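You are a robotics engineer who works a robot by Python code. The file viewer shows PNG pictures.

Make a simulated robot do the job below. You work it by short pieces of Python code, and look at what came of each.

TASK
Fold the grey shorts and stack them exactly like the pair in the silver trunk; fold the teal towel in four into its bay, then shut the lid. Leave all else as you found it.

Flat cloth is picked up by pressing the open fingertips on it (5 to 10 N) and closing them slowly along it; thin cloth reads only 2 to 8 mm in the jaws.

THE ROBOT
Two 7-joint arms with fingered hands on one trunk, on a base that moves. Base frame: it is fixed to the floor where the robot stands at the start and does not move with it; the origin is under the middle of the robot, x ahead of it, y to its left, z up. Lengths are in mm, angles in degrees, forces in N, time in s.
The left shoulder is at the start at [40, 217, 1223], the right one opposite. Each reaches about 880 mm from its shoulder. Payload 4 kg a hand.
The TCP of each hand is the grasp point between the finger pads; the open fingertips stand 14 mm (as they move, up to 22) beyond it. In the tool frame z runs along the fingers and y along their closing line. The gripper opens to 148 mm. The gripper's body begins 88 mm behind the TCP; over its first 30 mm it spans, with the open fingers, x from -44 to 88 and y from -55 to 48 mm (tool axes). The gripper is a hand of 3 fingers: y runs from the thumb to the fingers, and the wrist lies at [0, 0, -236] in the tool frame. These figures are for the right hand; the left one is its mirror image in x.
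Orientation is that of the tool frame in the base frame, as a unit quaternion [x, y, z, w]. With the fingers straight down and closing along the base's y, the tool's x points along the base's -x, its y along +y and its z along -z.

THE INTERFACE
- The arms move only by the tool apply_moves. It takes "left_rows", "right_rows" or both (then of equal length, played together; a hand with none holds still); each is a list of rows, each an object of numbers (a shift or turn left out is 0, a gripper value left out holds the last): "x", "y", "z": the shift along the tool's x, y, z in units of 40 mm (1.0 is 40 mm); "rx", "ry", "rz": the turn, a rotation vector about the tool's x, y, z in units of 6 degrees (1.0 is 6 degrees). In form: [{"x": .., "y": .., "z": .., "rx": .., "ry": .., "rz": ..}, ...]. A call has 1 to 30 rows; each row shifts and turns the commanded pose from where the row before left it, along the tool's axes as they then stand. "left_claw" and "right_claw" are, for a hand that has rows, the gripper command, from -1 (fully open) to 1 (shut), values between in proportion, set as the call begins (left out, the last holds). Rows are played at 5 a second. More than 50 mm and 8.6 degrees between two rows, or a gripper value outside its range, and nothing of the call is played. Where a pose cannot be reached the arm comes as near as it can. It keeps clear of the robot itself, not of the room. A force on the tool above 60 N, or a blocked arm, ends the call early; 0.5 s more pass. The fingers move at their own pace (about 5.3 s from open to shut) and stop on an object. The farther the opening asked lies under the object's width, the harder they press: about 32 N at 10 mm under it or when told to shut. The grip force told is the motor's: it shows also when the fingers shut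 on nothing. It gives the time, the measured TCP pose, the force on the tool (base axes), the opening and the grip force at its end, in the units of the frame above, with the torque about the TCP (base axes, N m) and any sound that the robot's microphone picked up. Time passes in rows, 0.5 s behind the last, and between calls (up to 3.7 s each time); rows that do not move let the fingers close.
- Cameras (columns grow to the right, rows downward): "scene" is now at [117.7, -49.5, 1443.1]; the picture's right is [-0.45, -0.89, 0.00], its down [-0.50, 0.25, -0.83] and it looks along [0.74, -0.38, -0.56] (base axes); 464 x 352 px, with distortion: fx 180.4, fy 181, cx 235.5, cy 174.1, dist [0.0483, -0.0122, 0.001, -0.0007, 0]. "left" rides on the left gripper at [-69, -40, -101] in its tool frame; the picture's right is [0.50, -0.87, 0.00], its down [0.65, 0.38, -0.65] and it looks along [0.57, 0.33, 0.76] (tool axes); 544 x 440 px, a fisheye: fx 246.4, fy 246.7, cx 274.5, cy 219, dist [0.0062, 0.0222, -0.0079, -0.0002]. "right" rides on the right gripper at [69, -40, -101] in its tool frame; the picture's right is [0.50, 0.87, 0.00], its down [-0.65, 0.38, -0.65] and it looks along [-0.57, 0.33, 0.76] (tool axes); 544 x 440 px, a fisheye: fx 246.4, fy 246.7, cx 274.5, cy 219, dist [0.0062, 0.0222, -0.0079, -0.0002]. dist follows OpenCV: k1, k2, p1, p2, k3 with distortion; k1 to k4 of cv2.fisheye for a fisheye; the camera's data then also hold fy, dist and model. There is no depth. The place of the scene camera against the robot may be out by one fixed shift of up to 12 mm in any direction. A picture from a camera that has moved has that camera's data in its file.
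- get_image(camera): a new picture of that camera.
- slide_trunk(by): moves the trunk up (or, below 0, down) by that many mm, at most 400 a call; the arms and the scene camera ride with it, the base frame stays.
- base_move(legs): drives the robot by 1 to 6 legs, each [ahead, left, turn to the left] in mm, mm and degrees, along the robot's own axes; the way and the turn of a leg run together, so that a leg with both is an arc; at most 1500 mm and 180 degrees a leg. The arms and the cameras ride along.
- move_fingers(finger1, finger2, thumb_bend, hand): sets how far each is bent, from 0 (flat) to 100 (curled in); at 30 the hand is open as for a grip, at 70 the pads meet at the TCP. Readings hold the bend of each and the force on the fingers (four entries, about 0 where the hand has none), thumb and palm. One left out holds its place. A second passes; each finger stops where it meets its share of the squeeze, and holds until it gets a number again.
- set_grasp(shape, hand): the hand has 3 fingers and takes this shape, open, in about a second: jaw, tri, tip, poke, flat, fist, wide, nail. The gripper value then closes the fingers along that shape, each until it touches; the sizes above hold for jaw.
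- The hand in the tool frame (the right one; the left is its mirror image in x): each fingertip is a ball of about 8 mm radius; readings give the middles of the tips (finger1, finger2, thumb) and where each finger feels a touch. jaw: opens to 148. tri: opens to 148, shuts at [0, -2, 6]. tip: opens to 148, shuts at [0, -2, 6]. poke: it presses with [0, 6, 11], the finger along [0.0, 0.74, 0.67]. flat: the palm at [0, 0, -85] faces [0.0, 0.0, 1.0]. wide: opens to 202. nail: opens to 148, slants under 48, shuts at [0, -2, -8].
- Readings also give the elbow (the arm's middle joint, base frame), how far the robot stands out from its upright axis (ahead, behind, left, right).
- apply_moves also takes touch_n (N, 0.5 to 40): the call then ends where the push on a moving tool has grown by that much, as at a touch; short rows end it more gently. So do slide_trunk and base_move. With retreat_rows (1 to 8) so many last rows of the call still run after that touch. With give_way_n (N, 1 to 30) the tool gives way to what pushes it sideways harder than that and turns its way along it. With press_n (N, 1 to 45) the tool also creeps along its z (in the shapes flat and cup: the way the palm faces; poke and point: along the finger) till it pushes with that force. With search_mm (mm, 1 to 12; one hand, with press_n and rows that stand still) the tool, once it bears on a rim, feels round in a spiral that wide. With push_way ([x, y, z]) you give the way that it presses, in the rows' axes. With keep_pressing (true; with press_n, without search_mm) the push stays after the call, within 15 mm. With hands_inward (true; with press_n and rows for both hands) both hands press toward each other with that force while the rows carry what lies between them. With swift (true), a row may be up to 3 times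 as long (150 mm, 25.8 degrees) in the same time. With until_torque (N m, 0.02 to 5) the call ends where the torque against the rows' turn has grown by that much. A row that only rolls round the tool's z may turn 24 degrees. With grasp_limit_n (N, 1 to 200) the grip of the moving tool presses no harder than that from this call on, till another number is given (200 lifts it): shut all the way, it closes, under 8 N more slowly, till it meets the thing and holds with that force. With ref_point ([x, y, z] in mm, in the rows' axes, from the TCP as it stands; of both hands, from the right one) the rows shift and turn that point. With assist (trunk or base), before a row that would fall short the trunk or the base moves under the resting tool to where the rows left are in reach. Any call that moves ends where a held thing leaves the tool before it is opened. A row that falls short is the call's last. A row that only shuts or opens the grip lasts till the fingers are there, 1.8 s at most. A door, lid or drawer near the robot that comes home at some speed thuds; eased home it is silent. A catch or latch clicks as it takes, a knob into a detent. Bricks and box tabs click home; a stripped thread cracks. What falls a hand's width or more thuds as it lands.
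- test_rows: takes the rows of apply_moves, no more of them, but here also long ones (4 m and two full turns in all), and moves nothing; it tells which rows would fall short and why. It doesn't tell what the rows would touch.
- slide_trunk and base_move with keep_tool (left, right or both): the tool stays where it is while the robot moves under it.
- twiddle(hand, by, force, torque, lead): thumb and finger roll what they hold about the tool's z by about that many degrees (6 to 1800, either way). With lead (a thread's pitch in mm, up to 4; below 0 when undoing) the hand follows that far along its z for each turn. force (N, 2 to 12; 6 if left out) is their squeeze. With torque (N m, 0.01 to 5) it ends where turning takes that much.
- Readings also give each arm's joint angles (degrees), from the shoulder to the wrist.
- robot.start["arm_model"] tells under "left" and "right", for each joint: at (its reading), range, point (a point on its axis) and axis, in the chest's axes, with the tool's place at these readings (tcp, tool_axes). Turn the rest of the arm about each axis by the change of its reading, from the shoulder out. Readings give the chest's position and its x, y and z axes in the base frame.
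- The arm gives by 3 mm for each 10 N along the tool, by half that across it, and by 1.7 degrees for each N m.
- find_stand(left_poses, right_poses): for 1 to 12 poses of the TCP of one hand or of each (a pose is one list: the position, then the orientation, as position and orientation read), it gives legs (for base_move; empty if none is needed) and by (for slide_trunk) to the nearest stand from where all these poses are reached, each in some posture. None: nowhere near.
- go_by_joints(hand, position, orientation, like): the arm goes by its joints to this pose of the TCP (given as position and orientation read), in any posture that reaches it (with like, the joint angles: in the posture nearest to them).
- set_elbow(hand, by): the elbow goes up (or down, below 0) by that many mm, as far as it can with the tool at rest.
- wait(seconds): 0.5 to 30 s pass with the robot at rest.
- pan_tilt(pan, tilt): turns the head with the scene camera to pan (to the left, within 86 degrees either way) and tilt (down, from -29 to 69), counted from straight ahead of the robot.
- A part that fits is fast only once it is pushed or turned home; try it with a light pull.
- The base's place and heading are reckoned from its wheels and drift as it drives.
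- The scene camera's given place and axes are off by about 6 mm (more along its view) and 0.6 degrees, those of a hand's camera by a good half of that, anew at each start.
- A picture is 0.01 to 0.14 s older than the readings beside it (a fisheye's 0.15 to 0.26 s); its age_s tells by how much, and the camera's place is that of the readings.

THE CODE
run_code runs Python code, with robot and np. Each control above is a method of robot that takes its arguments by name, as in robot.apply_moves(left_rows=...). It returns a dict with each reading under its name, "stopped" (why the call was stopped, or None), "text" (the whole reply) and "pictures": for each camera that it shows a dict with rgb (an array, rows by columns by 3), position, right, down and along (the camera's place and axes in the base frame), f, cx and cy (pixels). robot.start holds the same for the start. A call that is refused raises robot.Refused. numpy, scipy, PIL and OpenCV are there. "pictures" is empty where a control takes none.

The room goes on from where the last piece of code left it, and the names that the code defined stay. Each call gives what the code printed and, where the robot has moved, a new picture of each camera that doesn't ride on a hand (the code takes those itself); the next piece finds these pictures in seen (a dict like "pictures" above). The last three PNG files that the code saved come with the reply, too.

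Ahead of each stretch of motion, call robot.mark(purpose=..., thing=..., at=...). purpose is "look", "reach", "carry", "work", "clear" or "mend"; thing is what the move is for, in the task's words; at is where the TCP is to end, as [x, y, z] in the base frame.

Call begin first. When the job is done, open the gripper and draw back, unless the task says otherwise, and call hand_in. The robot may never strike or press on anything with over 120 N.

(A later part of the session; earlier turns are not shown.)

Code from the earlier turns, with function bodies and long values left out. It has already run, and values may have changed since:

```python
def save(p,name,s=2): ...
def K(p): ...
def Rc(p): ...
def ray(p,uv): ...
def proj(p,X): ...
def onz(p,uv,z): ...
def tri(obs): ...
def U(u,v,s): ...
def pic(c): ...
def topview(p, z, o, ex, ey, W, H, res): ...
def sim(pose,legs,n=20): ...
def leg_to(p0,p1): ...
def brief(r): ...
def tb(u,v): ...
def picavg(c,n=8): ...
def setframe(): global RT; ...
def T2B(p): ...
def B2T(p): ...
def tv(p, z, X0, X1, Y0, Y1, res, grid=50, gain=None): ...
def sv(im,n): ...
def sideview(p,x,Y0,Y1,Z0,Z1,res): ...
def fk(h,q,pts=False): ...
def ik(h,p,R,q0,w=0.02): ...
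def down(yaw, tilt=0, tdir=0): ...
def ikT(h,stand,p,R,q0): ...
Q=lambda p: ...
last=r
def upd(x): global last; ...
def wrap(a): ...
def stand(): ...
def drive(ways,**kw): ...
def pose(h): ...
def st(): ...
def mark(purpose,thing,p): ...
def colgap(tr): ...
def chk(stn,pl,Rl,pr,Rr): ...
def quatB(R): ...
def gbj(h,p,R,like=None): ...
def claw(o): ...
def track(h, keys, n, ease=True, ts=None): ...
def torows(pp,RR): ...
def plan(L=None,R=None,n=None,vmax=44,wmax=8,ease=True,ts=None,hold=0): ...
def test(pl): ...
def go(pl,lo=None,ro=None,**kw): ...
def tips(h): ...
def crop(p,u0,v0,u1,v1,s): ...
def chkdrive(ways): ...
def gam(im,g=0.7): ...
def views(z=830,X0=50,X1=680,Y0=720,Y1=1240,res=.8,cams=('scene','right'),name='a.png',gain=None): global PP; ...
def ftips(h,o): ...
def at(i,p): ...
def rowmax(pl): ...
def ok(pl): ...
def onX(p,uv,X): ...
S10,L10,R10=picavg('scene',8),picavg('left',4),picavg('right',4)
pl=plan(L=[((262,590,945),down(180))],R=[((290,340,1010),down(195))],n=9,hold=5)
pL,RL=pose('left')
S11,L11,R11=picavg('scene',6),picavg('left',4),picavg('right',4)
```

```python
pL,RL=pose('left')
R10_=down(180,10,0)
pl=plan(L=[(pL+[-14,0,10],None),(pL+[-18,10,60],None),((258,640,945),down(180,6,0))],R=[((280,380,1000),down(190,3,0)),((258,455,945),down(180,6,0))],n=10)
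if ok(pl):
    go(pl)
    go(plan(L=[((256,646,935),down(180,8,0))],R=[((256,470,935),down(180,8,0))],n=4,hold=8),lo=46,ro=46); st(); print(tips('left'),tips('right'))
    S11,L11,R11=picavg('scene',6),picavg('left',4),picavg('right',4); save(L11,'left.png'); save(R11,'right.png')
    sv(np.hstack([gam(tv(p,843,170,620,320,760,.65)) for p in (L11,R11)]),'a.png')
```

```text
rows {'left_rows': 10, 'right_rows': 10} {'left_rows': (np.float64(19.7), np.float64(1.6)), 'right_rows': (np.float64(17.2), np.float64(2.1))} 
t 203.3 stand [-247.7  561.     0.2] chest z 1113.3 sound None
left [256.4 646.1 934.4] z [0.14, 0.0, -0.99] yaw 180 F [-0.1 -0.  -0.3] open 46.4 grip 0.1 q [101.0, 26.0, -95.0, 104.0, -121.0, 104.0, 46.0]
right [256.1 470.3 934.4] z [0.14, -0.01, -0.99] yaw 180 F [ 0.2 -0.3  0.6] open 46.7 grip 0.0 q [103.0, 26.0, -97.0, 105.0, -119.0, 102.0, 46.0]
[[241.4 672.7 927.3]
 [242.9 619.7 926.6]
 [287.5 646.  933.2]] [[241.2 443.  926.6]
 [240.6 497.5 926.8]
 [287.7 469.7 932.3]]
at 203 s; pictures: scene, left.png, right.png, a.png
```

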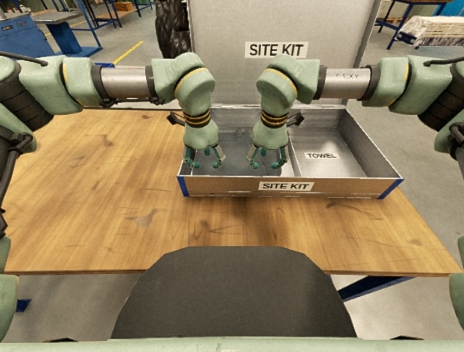

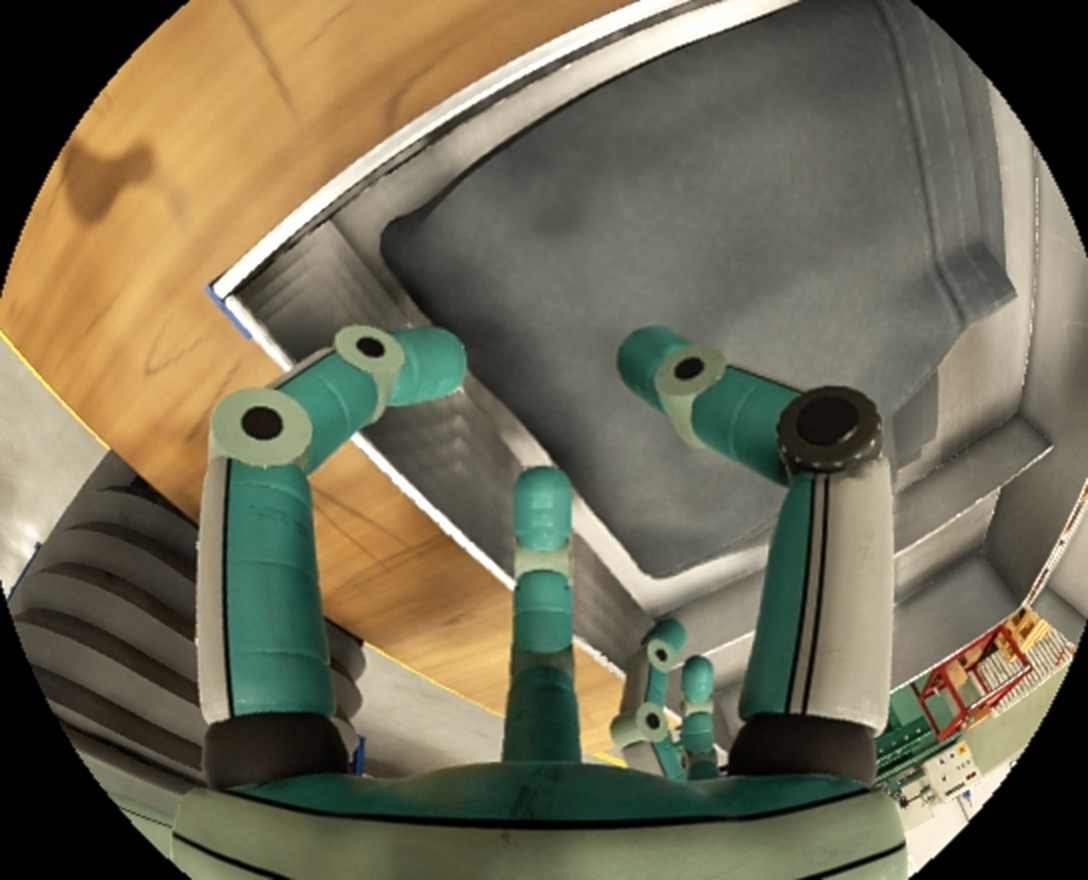

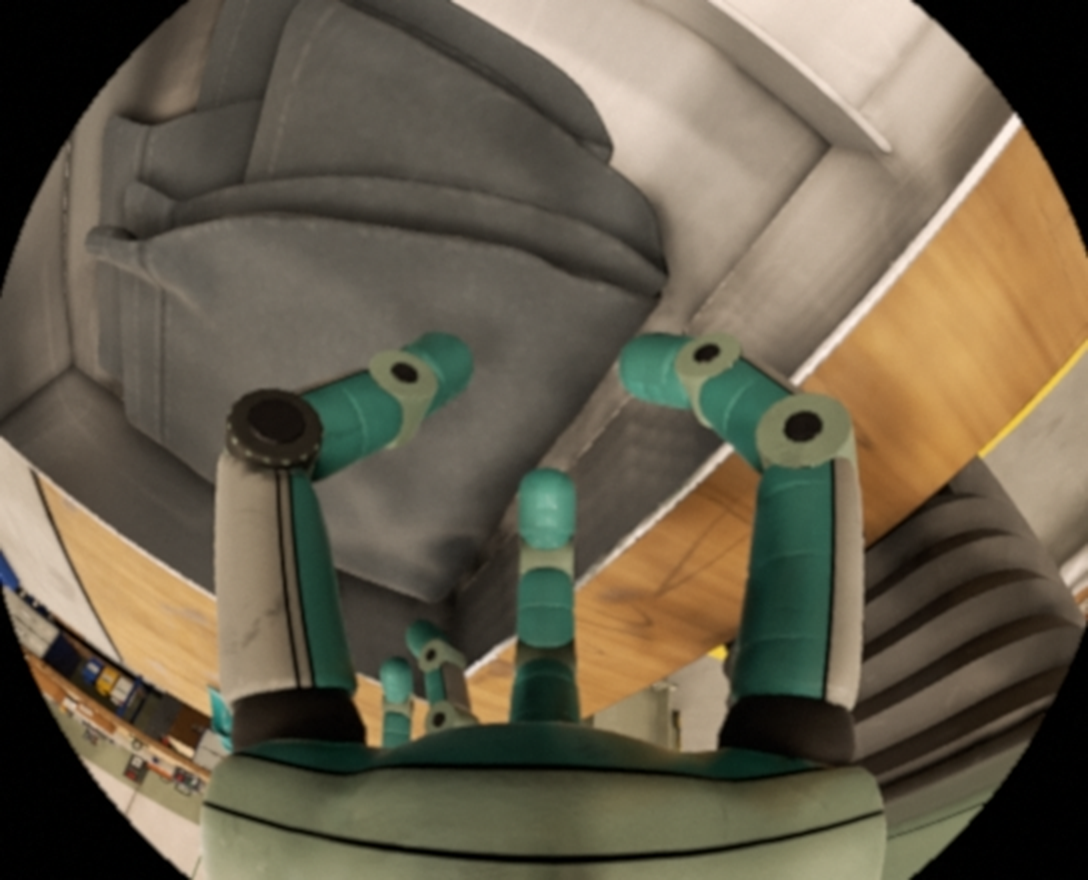

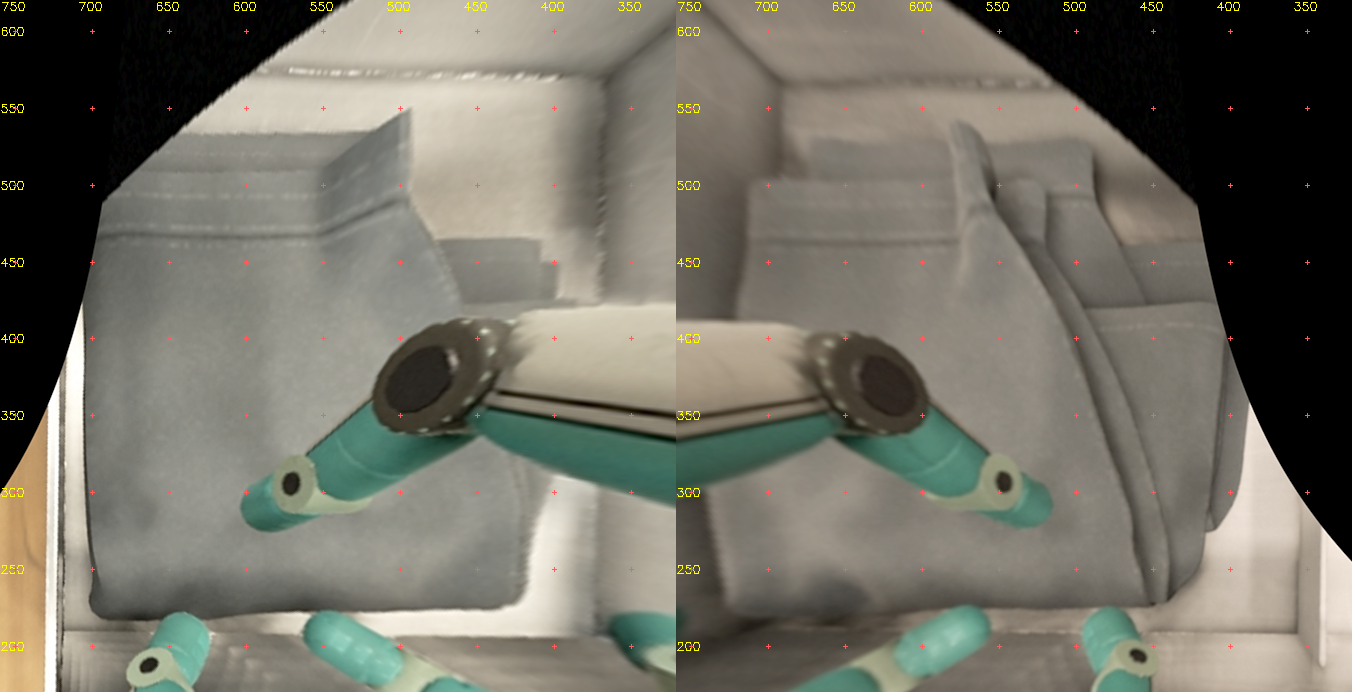

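```python
mark('mend','the folded grey shorts',[305,560,848])
upd(robot.move_fingers(hand='left',finger1=30,finger2=30,thumb_bend=92))
pl=plan(L=[((250,580,930),down(180))],R=[((330,345,975),down(200,8,0))],n=9,hold=8)
if ok(pl):
    go(pl); print(tips('left'))
    go(plan(L=[((249.5,580,868),down(180))],n=4))
    go(plan(L=[((249.5,580,836),down(180))],n=6,ease=False),touch_n=3)
    st(); print(tips('left'))
    L11,R11=picavg('left',4),picavg('right',4); save(L11,'left.png'); save(R11,'right.png')
    sv(gam(tv(R11,840,170,620,320,760,.65)),'a.png')
```

```text
rows {'left_rows': 17, 'right_rows': 17} {'left_rows': (np.float64(9.3), np.float64(1.2)), 'right_rows': (np.float64(21.3), np.float64(2.9))} 
[[211.2 655.  928.1]
 [213.2 507.8 925.4]
 [229.2 580.4 958.8]]
!! stopped stopped in row 2 (left hand): the force on the tool changed by as much as was asked; the commanded pose now lies on the row's line, as far along as the tool got None
t 212.0 stand [-247.8  560.9    0.2] chest z 1113.2 sound None
left [245.3 580.4 879.1] z [-0.02, 0.02, -1.0] yaw 186 F [-6.9  2.4  2.2] open 71.6 grip 8.0 q [95.0, 14.0, -96.0, 92.0, -118.0, 104.0, 50.0]
right [329.  345.8 976.1] z [0.14, 0.0, -0.99] yaw 200 F [ 0.6 -0.2  0.7] open 46.7 grip 0.2 q [109.0, 36.0, -103.0, 89.0, -112.0, 100.0, -0.0]
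[[187.6 654.6 885. ]
 [213.  515.1 868.4]
 [223.1 577.7 902.5]]
at 212 s; pictures: scene, left.png, right.png, a.png
```

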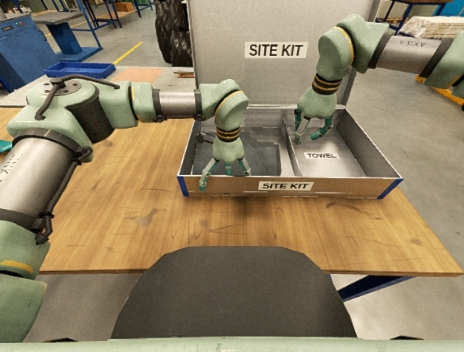

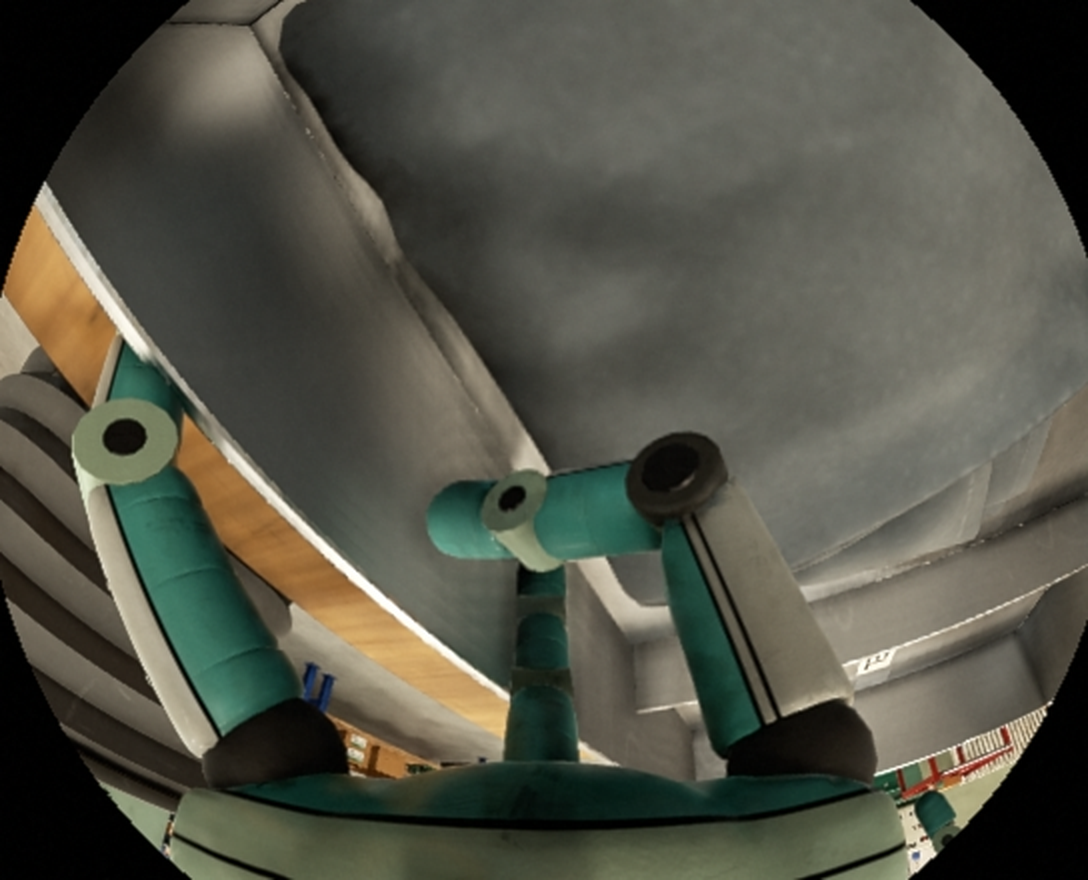

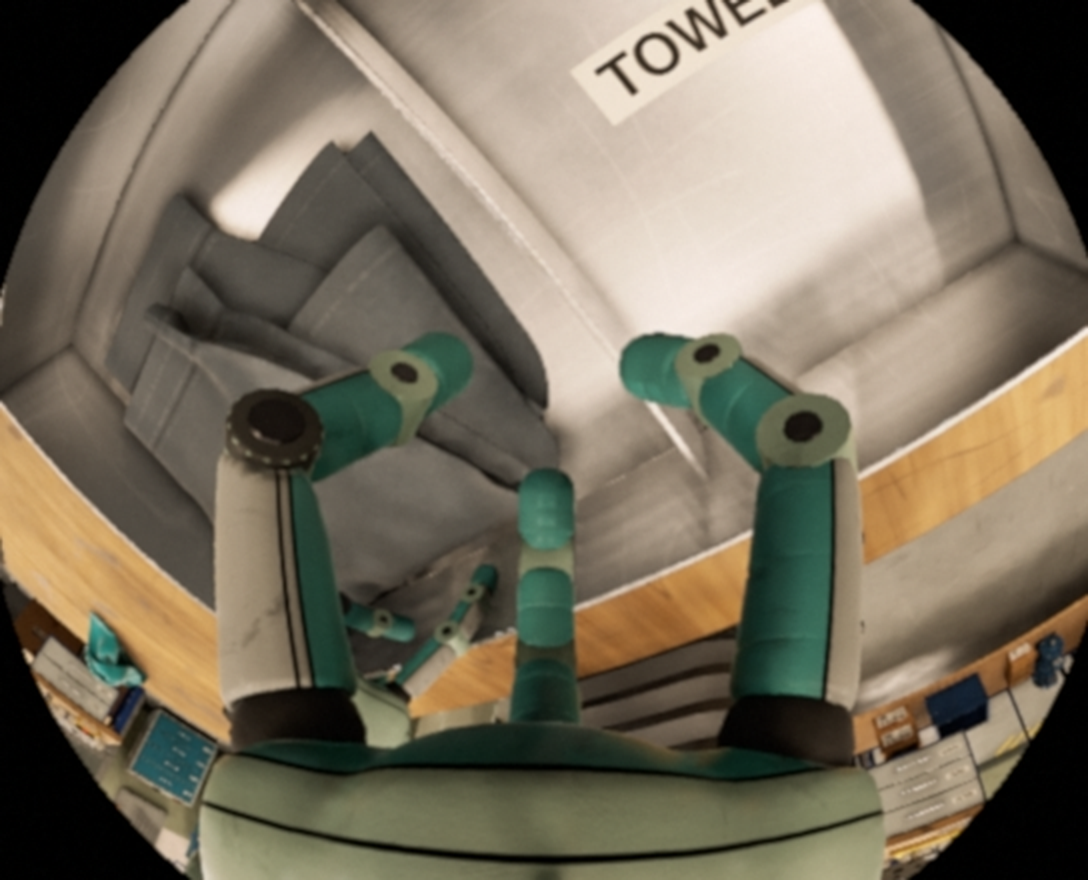

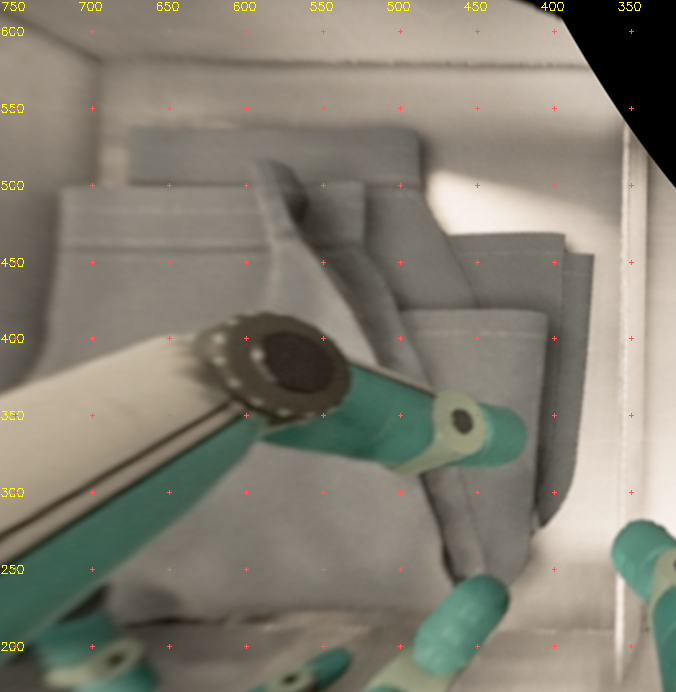

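```python
pL,RL=pose('left')
go(plan(L=[((246,580,915),down(182)),((256,580,952),down(180))],n=5)); st(); print(tips('left'))
S12,L12,R12=picavg('scene',8),picavg('left',4),picavg('right',4); save(L12,'left.png')
sv(np.vstack([np.hstack([gam(tv(p,z,150,260,420,760,.75,grid=25)) for p in (S12,L12,R12)]) for z in (905,915,925,935)]),'a.png')
sv(np.hstack([crop(S10,165,160,245,210,8),crop(S12,165,160,245,210,8)]),'b.png')
```

```text
!! stopped stopped in row 5 (left hand): the held thing left the tool; the commanded pose is now the measured one None
t 213.5 stand [-247.6  561.     0.2] chest z 1113.3 sound None
left [257.9 579.5 950.5] z [0.0, -0.0, -1.0] yaw 178 F [-0.5 -0.3 -0.7] open 66.4 grip 0.0 q [102.0, 15.0, -95.0, 89.0, -112.0, 107.0, 38.0]
right [329.9 345.3 975.7] z [0.14, 0.0, -0.99] yaw 200 F [ 0.5 -0.3  0.6] open 46.7 grip 0.1 q [109.0, 37.0, -103.0, 89.0, -112.0, 100.0, -0.0]
[[218.2 653.9 948.2]
 [214.6 508.  945.2]
 [235.  580.3 978.5]]
at 214 s; pictures: scene, left.png, a.png, b.png
```

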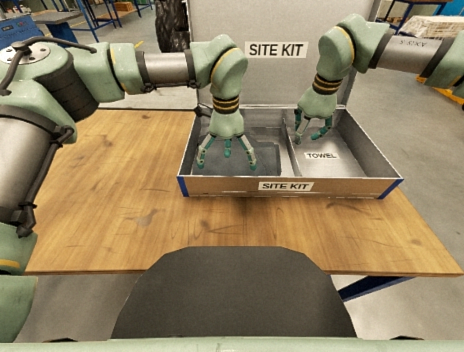

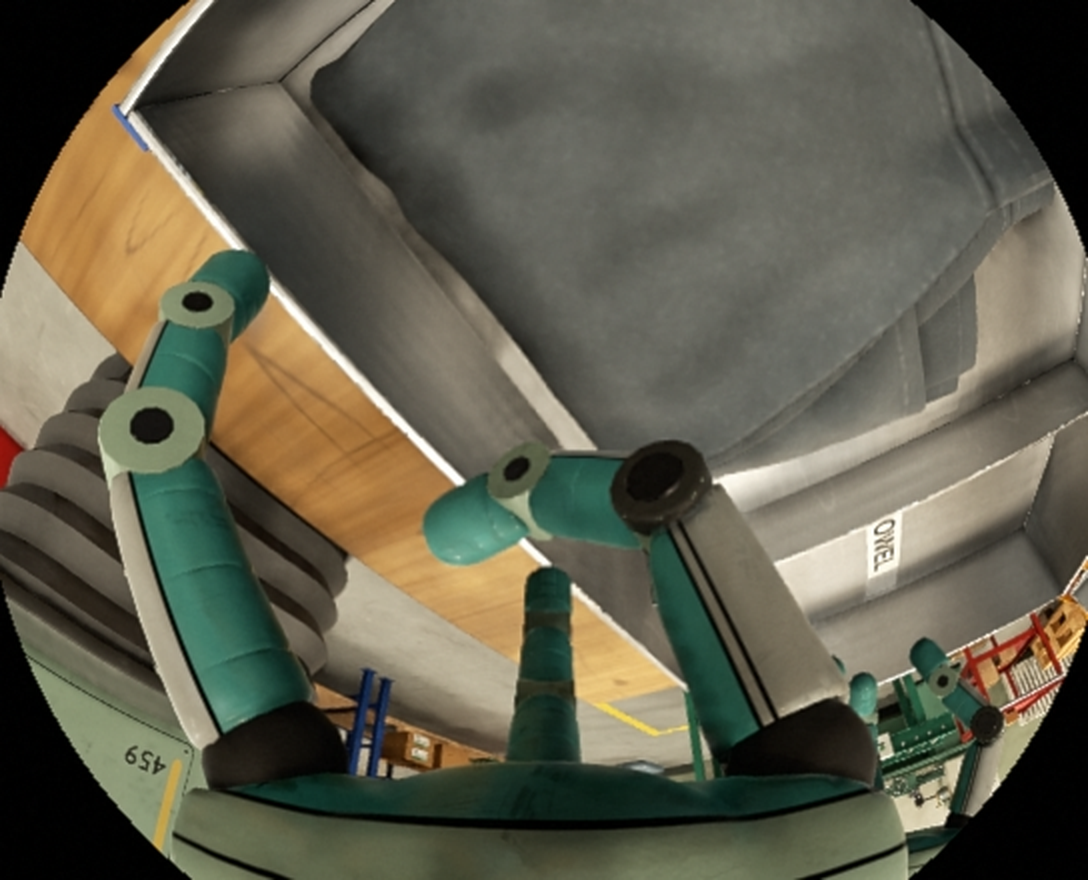

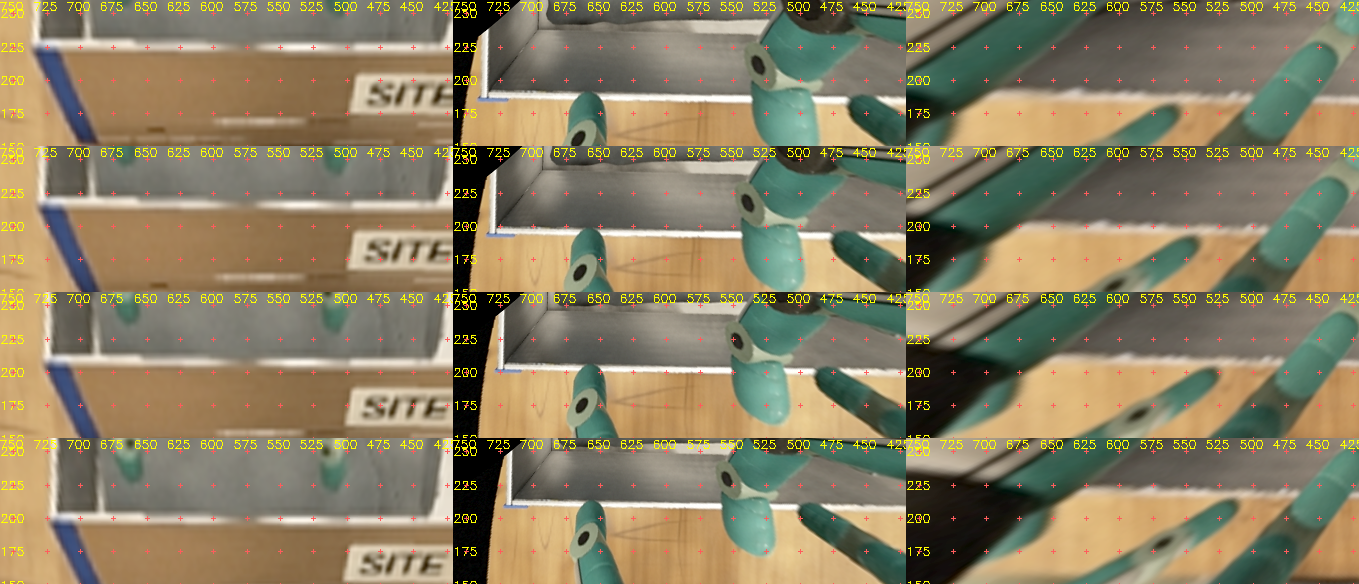

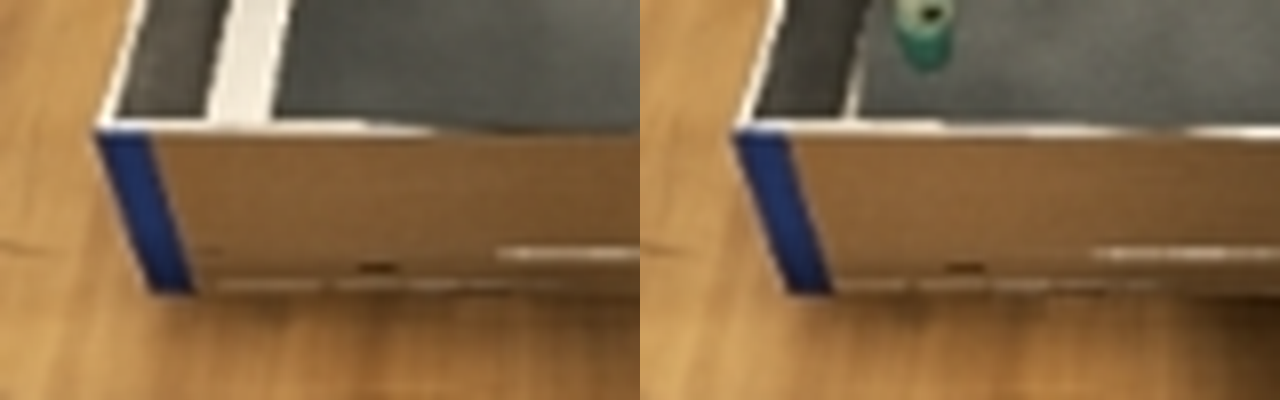

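```python
print(last['left_fingertips'],last['left_bend'])
upd(robot.move_fingers(hand='left',finger1=30,finger2=30,thumb_bend=92))
print(last['left_fingertips'],last['left_bend'],tips('left'))
L12=picavg('left',2); save(L12,'left.png')
```

```text
[[-73.0, 42.1, 2.1], [72.9, 40.9, 5.5], [0.1, 22.9, -28.0]] [29.0, 29.0, 97.0]
[[-70.0, 40.7, 6.5], [70.8, 41.6, 6.1], [0.2, 23.2, -30.5]] [30.0, 30.0, 97.0] [[219.5 651.1 943.9]
 [214.  510.4 944.7]
 [234.7 580.5 981.1]]
at 215 s; pictures: scene, left.png
```

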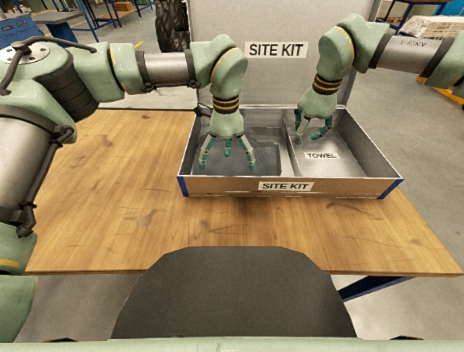

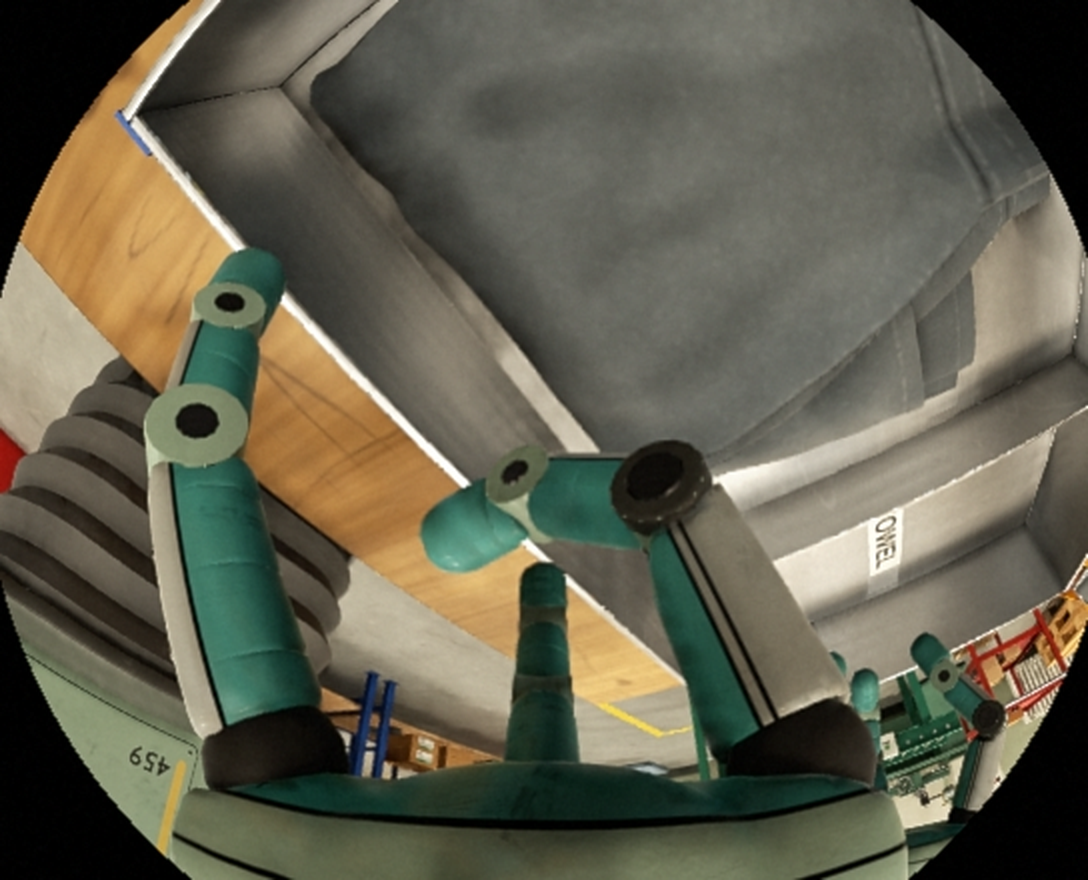

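```python
go(plan(L=[((259,580,900),down(180)),((257,580,868),down(180))],n=5)); print(tips('left'),np.array(last['left_contact_force'])@RT)
go(plan(L=[((256.5,580,838),down(180))],n=5,ease=False),touch_n=4)
st(); print(tips('left'))
L11,R11=picavg('left',4),picavg('right',4); save(L11,'left.png')
```

```text
[[215.9 650.4 861. ]
 [214.8 509.6 861.7]
 [233.1 581.2 895.1]] [ 0.1 -0.2 -0.2]
t 219.4 stand [-247.7  561.     0.2] chest z 1113.3 sound None
left [257.3 579.8 838.6] z [-0.0, -0.0, -1.0] yaw 180 F [-0.5  0.2  1.6] open 66.7 grip 0.4 q [91.0, 14.0, -98.0, 90.0, -119.0, 98.0, 45.0]
right [329.5 345.4 975.8] z [0.14, 0.0, -0.99] yaw 200 F [ 0.5 -0.3  0.5] open 46.7 grip 0.1 q [109.0, 37.0, -103.0, 89.0, -112.0, 100.0, -0.0]
[[216.7 649.9 832.2]
 [215.5 509.1 832.6]
 [234.4 580.1 869.4]]
at 219 s; pictures: scene, left.png
```

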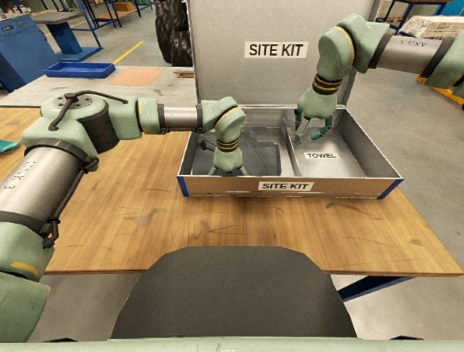

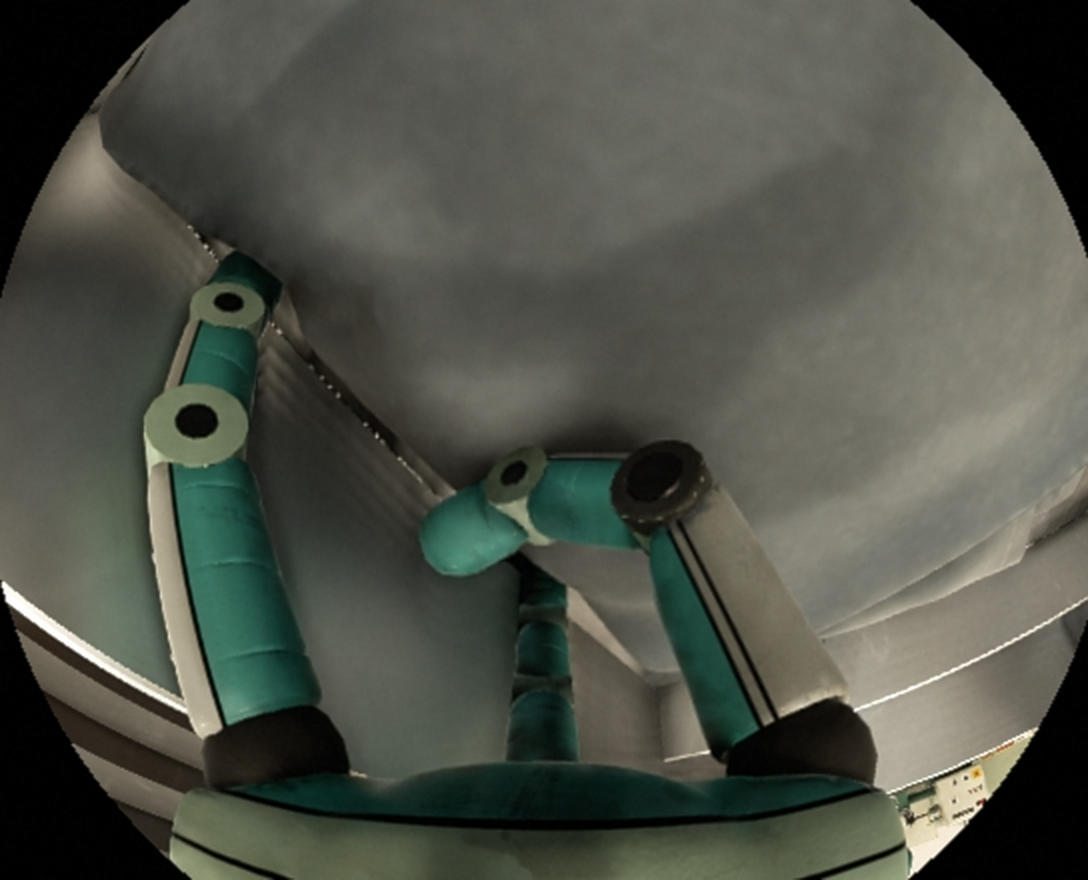

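```python
pL,RL=pose('left')
go(plan(L=[(pL+[28,-14,8],None)],n=7,ease=False)); st(); print(tips('left'))
S11,L11,R11=picavg('scene',6),picavg('left',4),picavg('right',4); save(L11,'left.png')
sv(np.hstack([gam(tv(p,840,170,620,320,760,.65)) for p in (S11,R11)]),'a.png')
```

```text
!! stopped stopped in row 3 (left hand): the held thing left the tool; the commanded pose is now the measured one None
t 220.4 stand [-247.7  561.     0.2] chest z 1113.3 sound None
left [267.1 575.3 841.1] z [-0.0, -0.0, -1.0] yaw 180 F [-1.1  0.   0.2] open 65.8 grip 0.1 q [91.0, 13.0, -98.0, 87.0, -119.0, 98.0, 43.0]
right [329.6 345.5 975.8] z [0.14, 0.0, -0.99] yaw 200 F [0.5 0.  0.6] open 46.7 grip 0.1 q [109.0, 37.0, -103.0, 89.0, -112.0, 100.0, -0.0]
[[226.4 647.  835.8]
 [225.5 505.9 836.3]
 [243.6 574.5 867.7]]
at 220 s; pictures: scene, left.png, a.png
```

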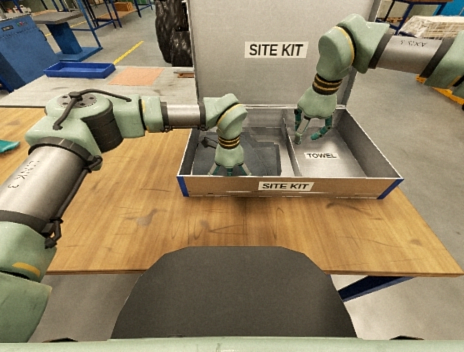

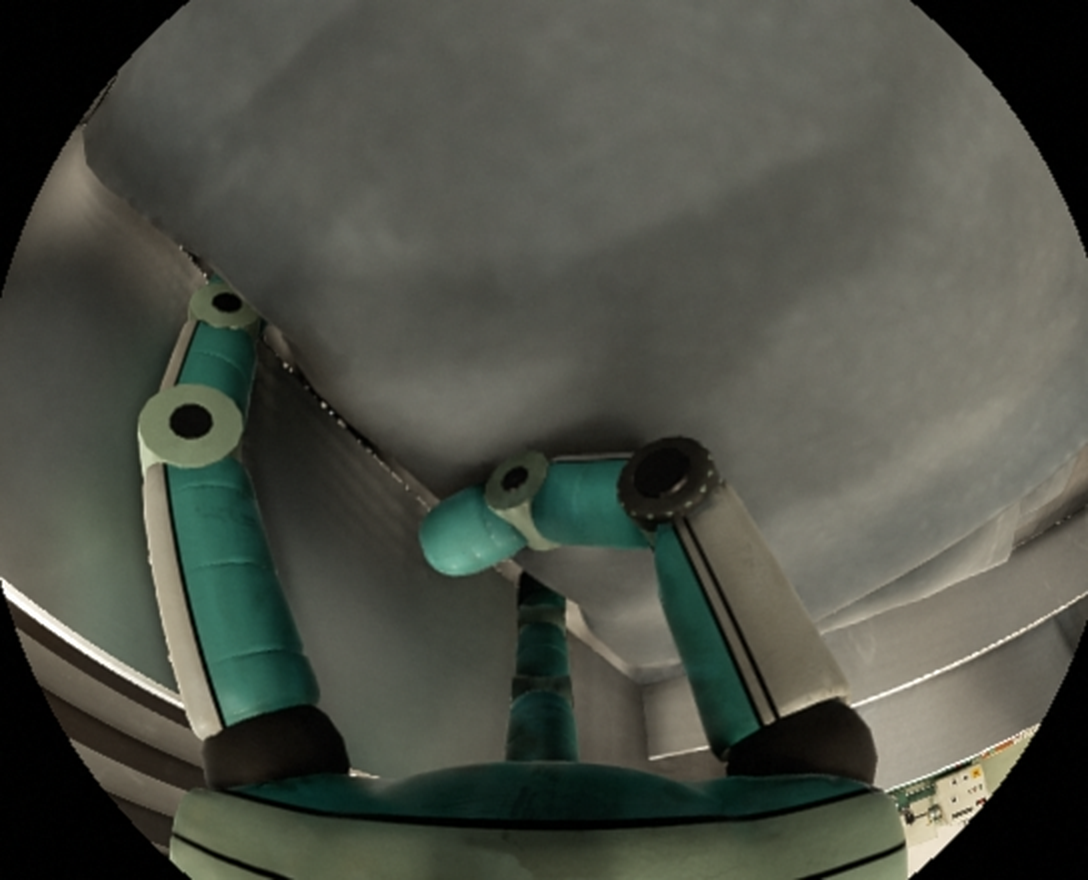

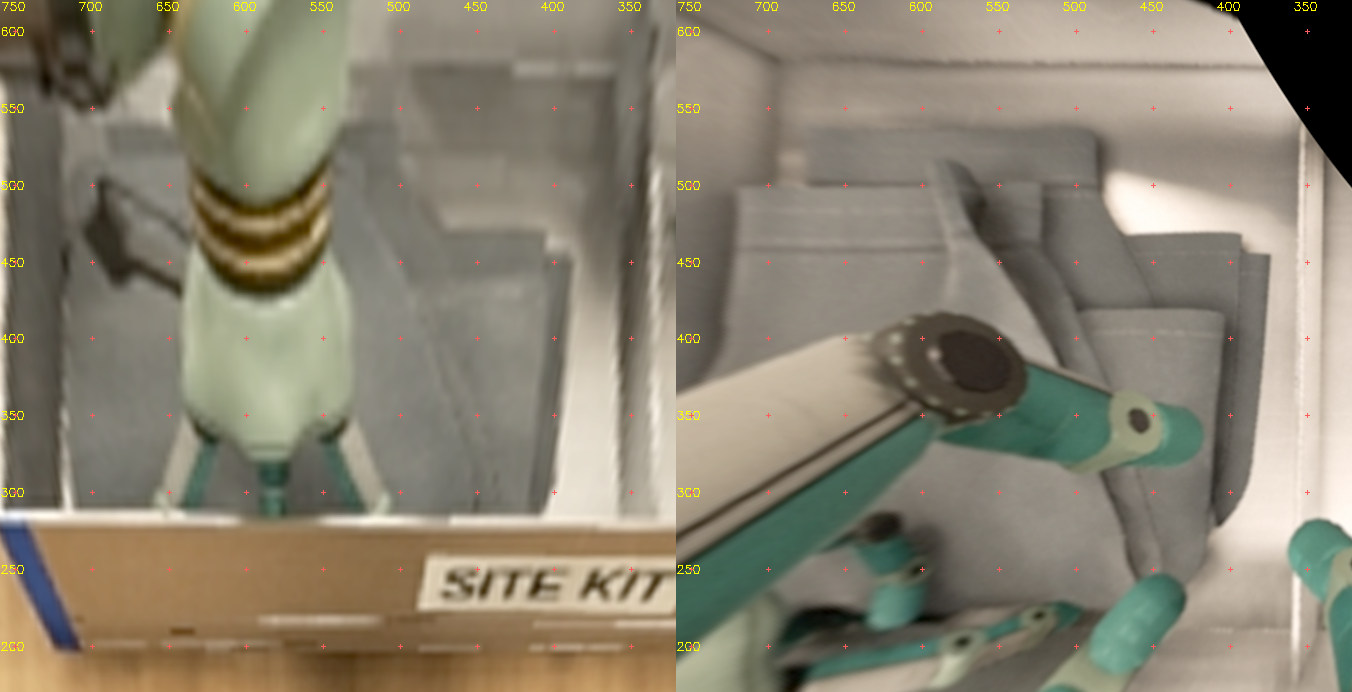

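```python
pL,RL=pose('left')
go(plan(L=[(pL+[26,-12,7],None)],n=6,ease=False)); st(); print(tips('left'))
S11,L11,R11=picavg('scene',6),picavg('left',4),picavg('right',4); save(L11,'left.png')
sv(np.hstack([gam(tv(p,840,170,620,320,760,.65)) for p in (S11,R11)]),'a.png')
```

```text
!! stopped stopped in row 2 (left hand): the held thing left the tool; the commanded pose is now the measured one None
t 221.2 stand [-247.7  561.     0.2] chest z 1113.3 sound None
left [273.3 571.8 843.2] z [-0.0, -0.0, -1.0] yaw 180 F [-1.3  0.1 -0.2] open 67.3 grip 0.0 q [91.0, 12.0, -98.0, 85.0, -118.0, 98.0, 42.0]
right [329.8 345.2 975.6] z [0.14, 0.0, -0.99] yaw 200 F [ 0.7 -0.2  0.7] open 46.7 grip 0.0 q [109.0, 37.0, -103.0, 89.0, -112.0, 100.0, -0.0]
[[231.9 643.8 837.9]
 [231.6 500.5 838.1]
 [250.3 571.8 873.5]]
at 221 s; pictures: scene, left.png, a.png
```

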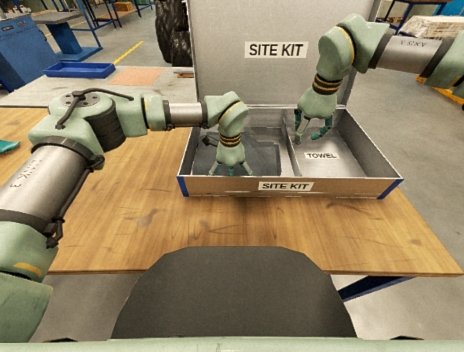

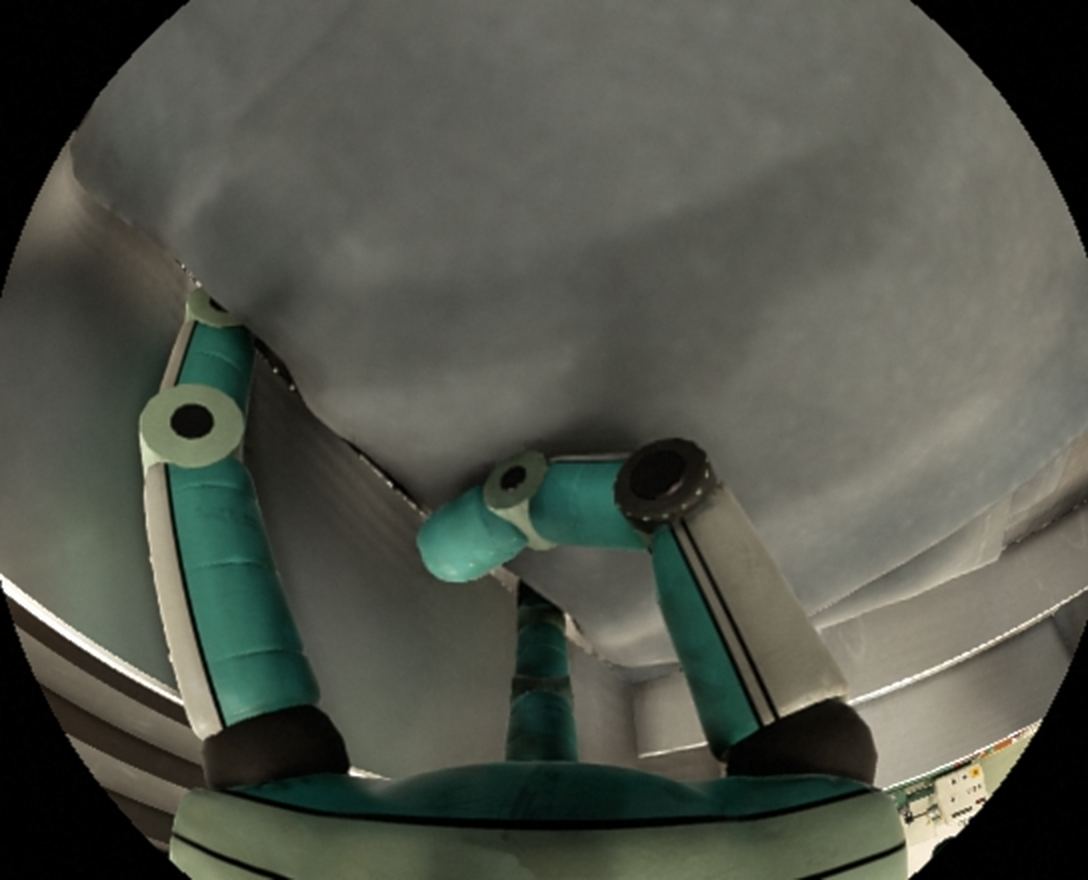

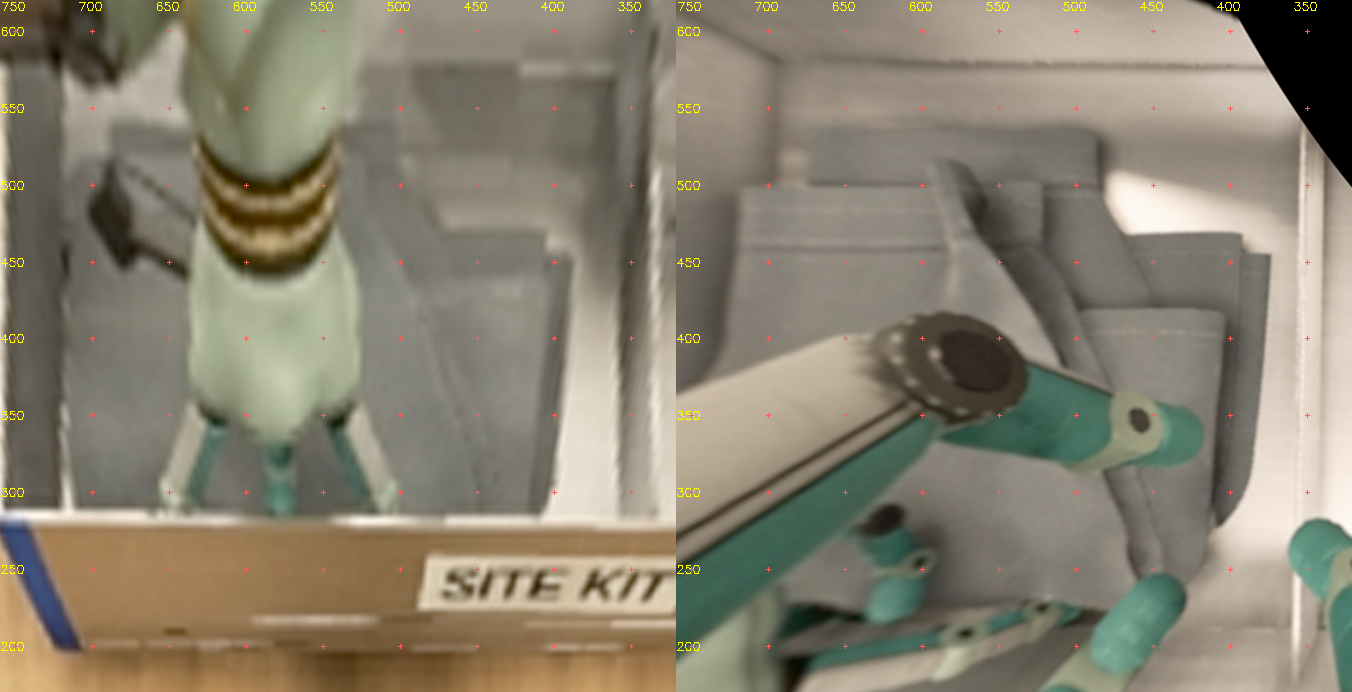

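```python
pL,RL=pose('left')
go(plan(L=[(pL+[8,-3,9],None),(pL+[26,-12,10],None)],n=5,ease=False)); st(); print(tips('left'))
S11,L11,R11=picavg('scene',6),picavg('left',4),picavg('right',4); save(L11,'left.png')
sv(np.hstack([gam(tv(p,840,170,620,320,760,.65)) for p in (S11,R11)]),'a.png')
```

```text
t 222.8 stand [-247.7  561.     0.2] chest z 1113.3 sound None
left [298.3 560.  853.5] z [-0.0, -0.0, -1.0] yaw 180 F [-2.1  1.   0.9] open 67.0 grip 0.0 q [92.0, 9.0, -98.0, 76.0, -116.0, 99.0, 36.0]
right [329.5 345.4 975.8] z [0.14, 0.0, -0.99] yaw 200 F [ 0.5 -0.1  0.5] open 46.7 grip 0.2 q [109.0, 37.0, -103.0, 89.0, -112.0, 100.0, -0.0]
[[256.9 631.9 848.2]
 [256.5 490.2 847.8]
 [275.3 560.9 881.9]]
at 223 s; pictures: scene, left.png, a.png
```

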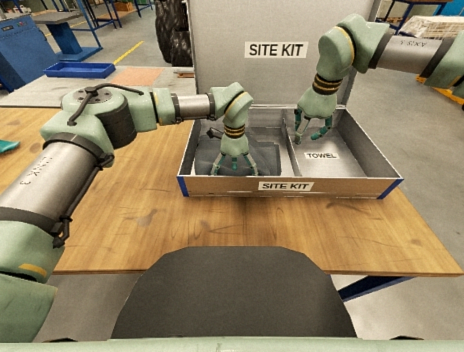

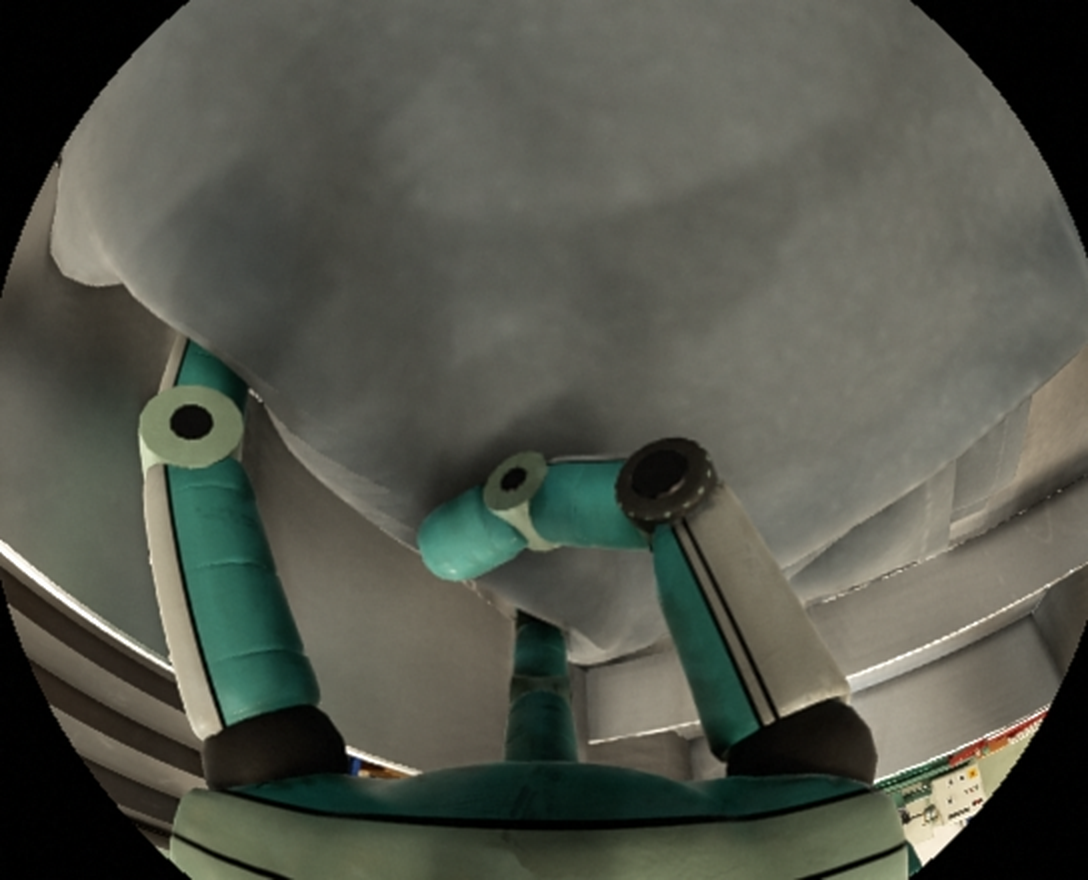

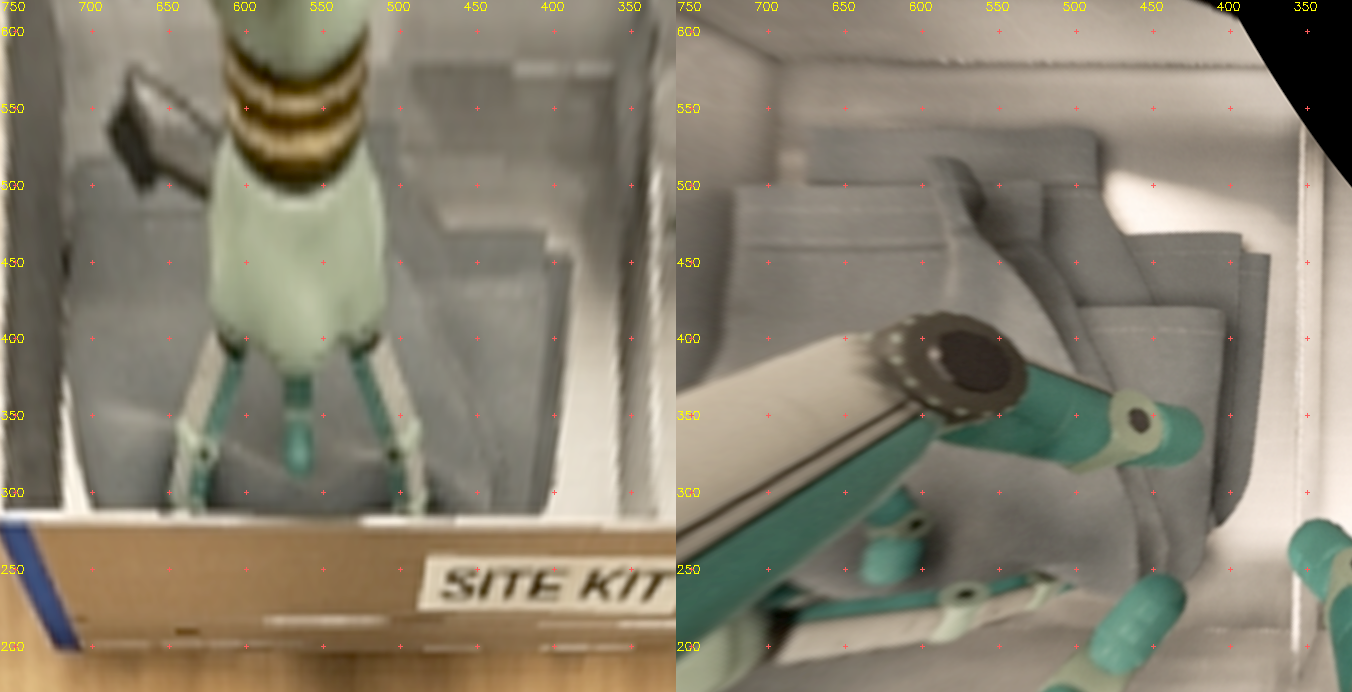

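```python
st()
pr=picavg('right',3); pl_=picavg('left',3); ps=picavg('scene',3)
save(pr,'r.png',2); save(pl_,'l.png',2); save(ps,'s.png',2)
```

```text
t 222.8 stand [-247.7  561.     0.2] chest z 1113.3 sound None
left [298.3 560.  853.5] z [-0.0, -0.0, -1.0] yaw 180 F [-2.1  1.   0.9] open 67.0 grip 0.0 q [92.0, 9.0, -98.0, 76.0, -116.0, 99.0, 36.0]
right [329.5 345.4 975.8] z [0.14, 0.0, -0.99] yaw 200 F [ 0.5 -0.1  0.5] open 46.7 grip 0.2 q [109.0, 37.0, -103.0, 89.0, -112.0, 100.0, -0.0]
at 223 s; pictures: r.png, l.png, s.png
```

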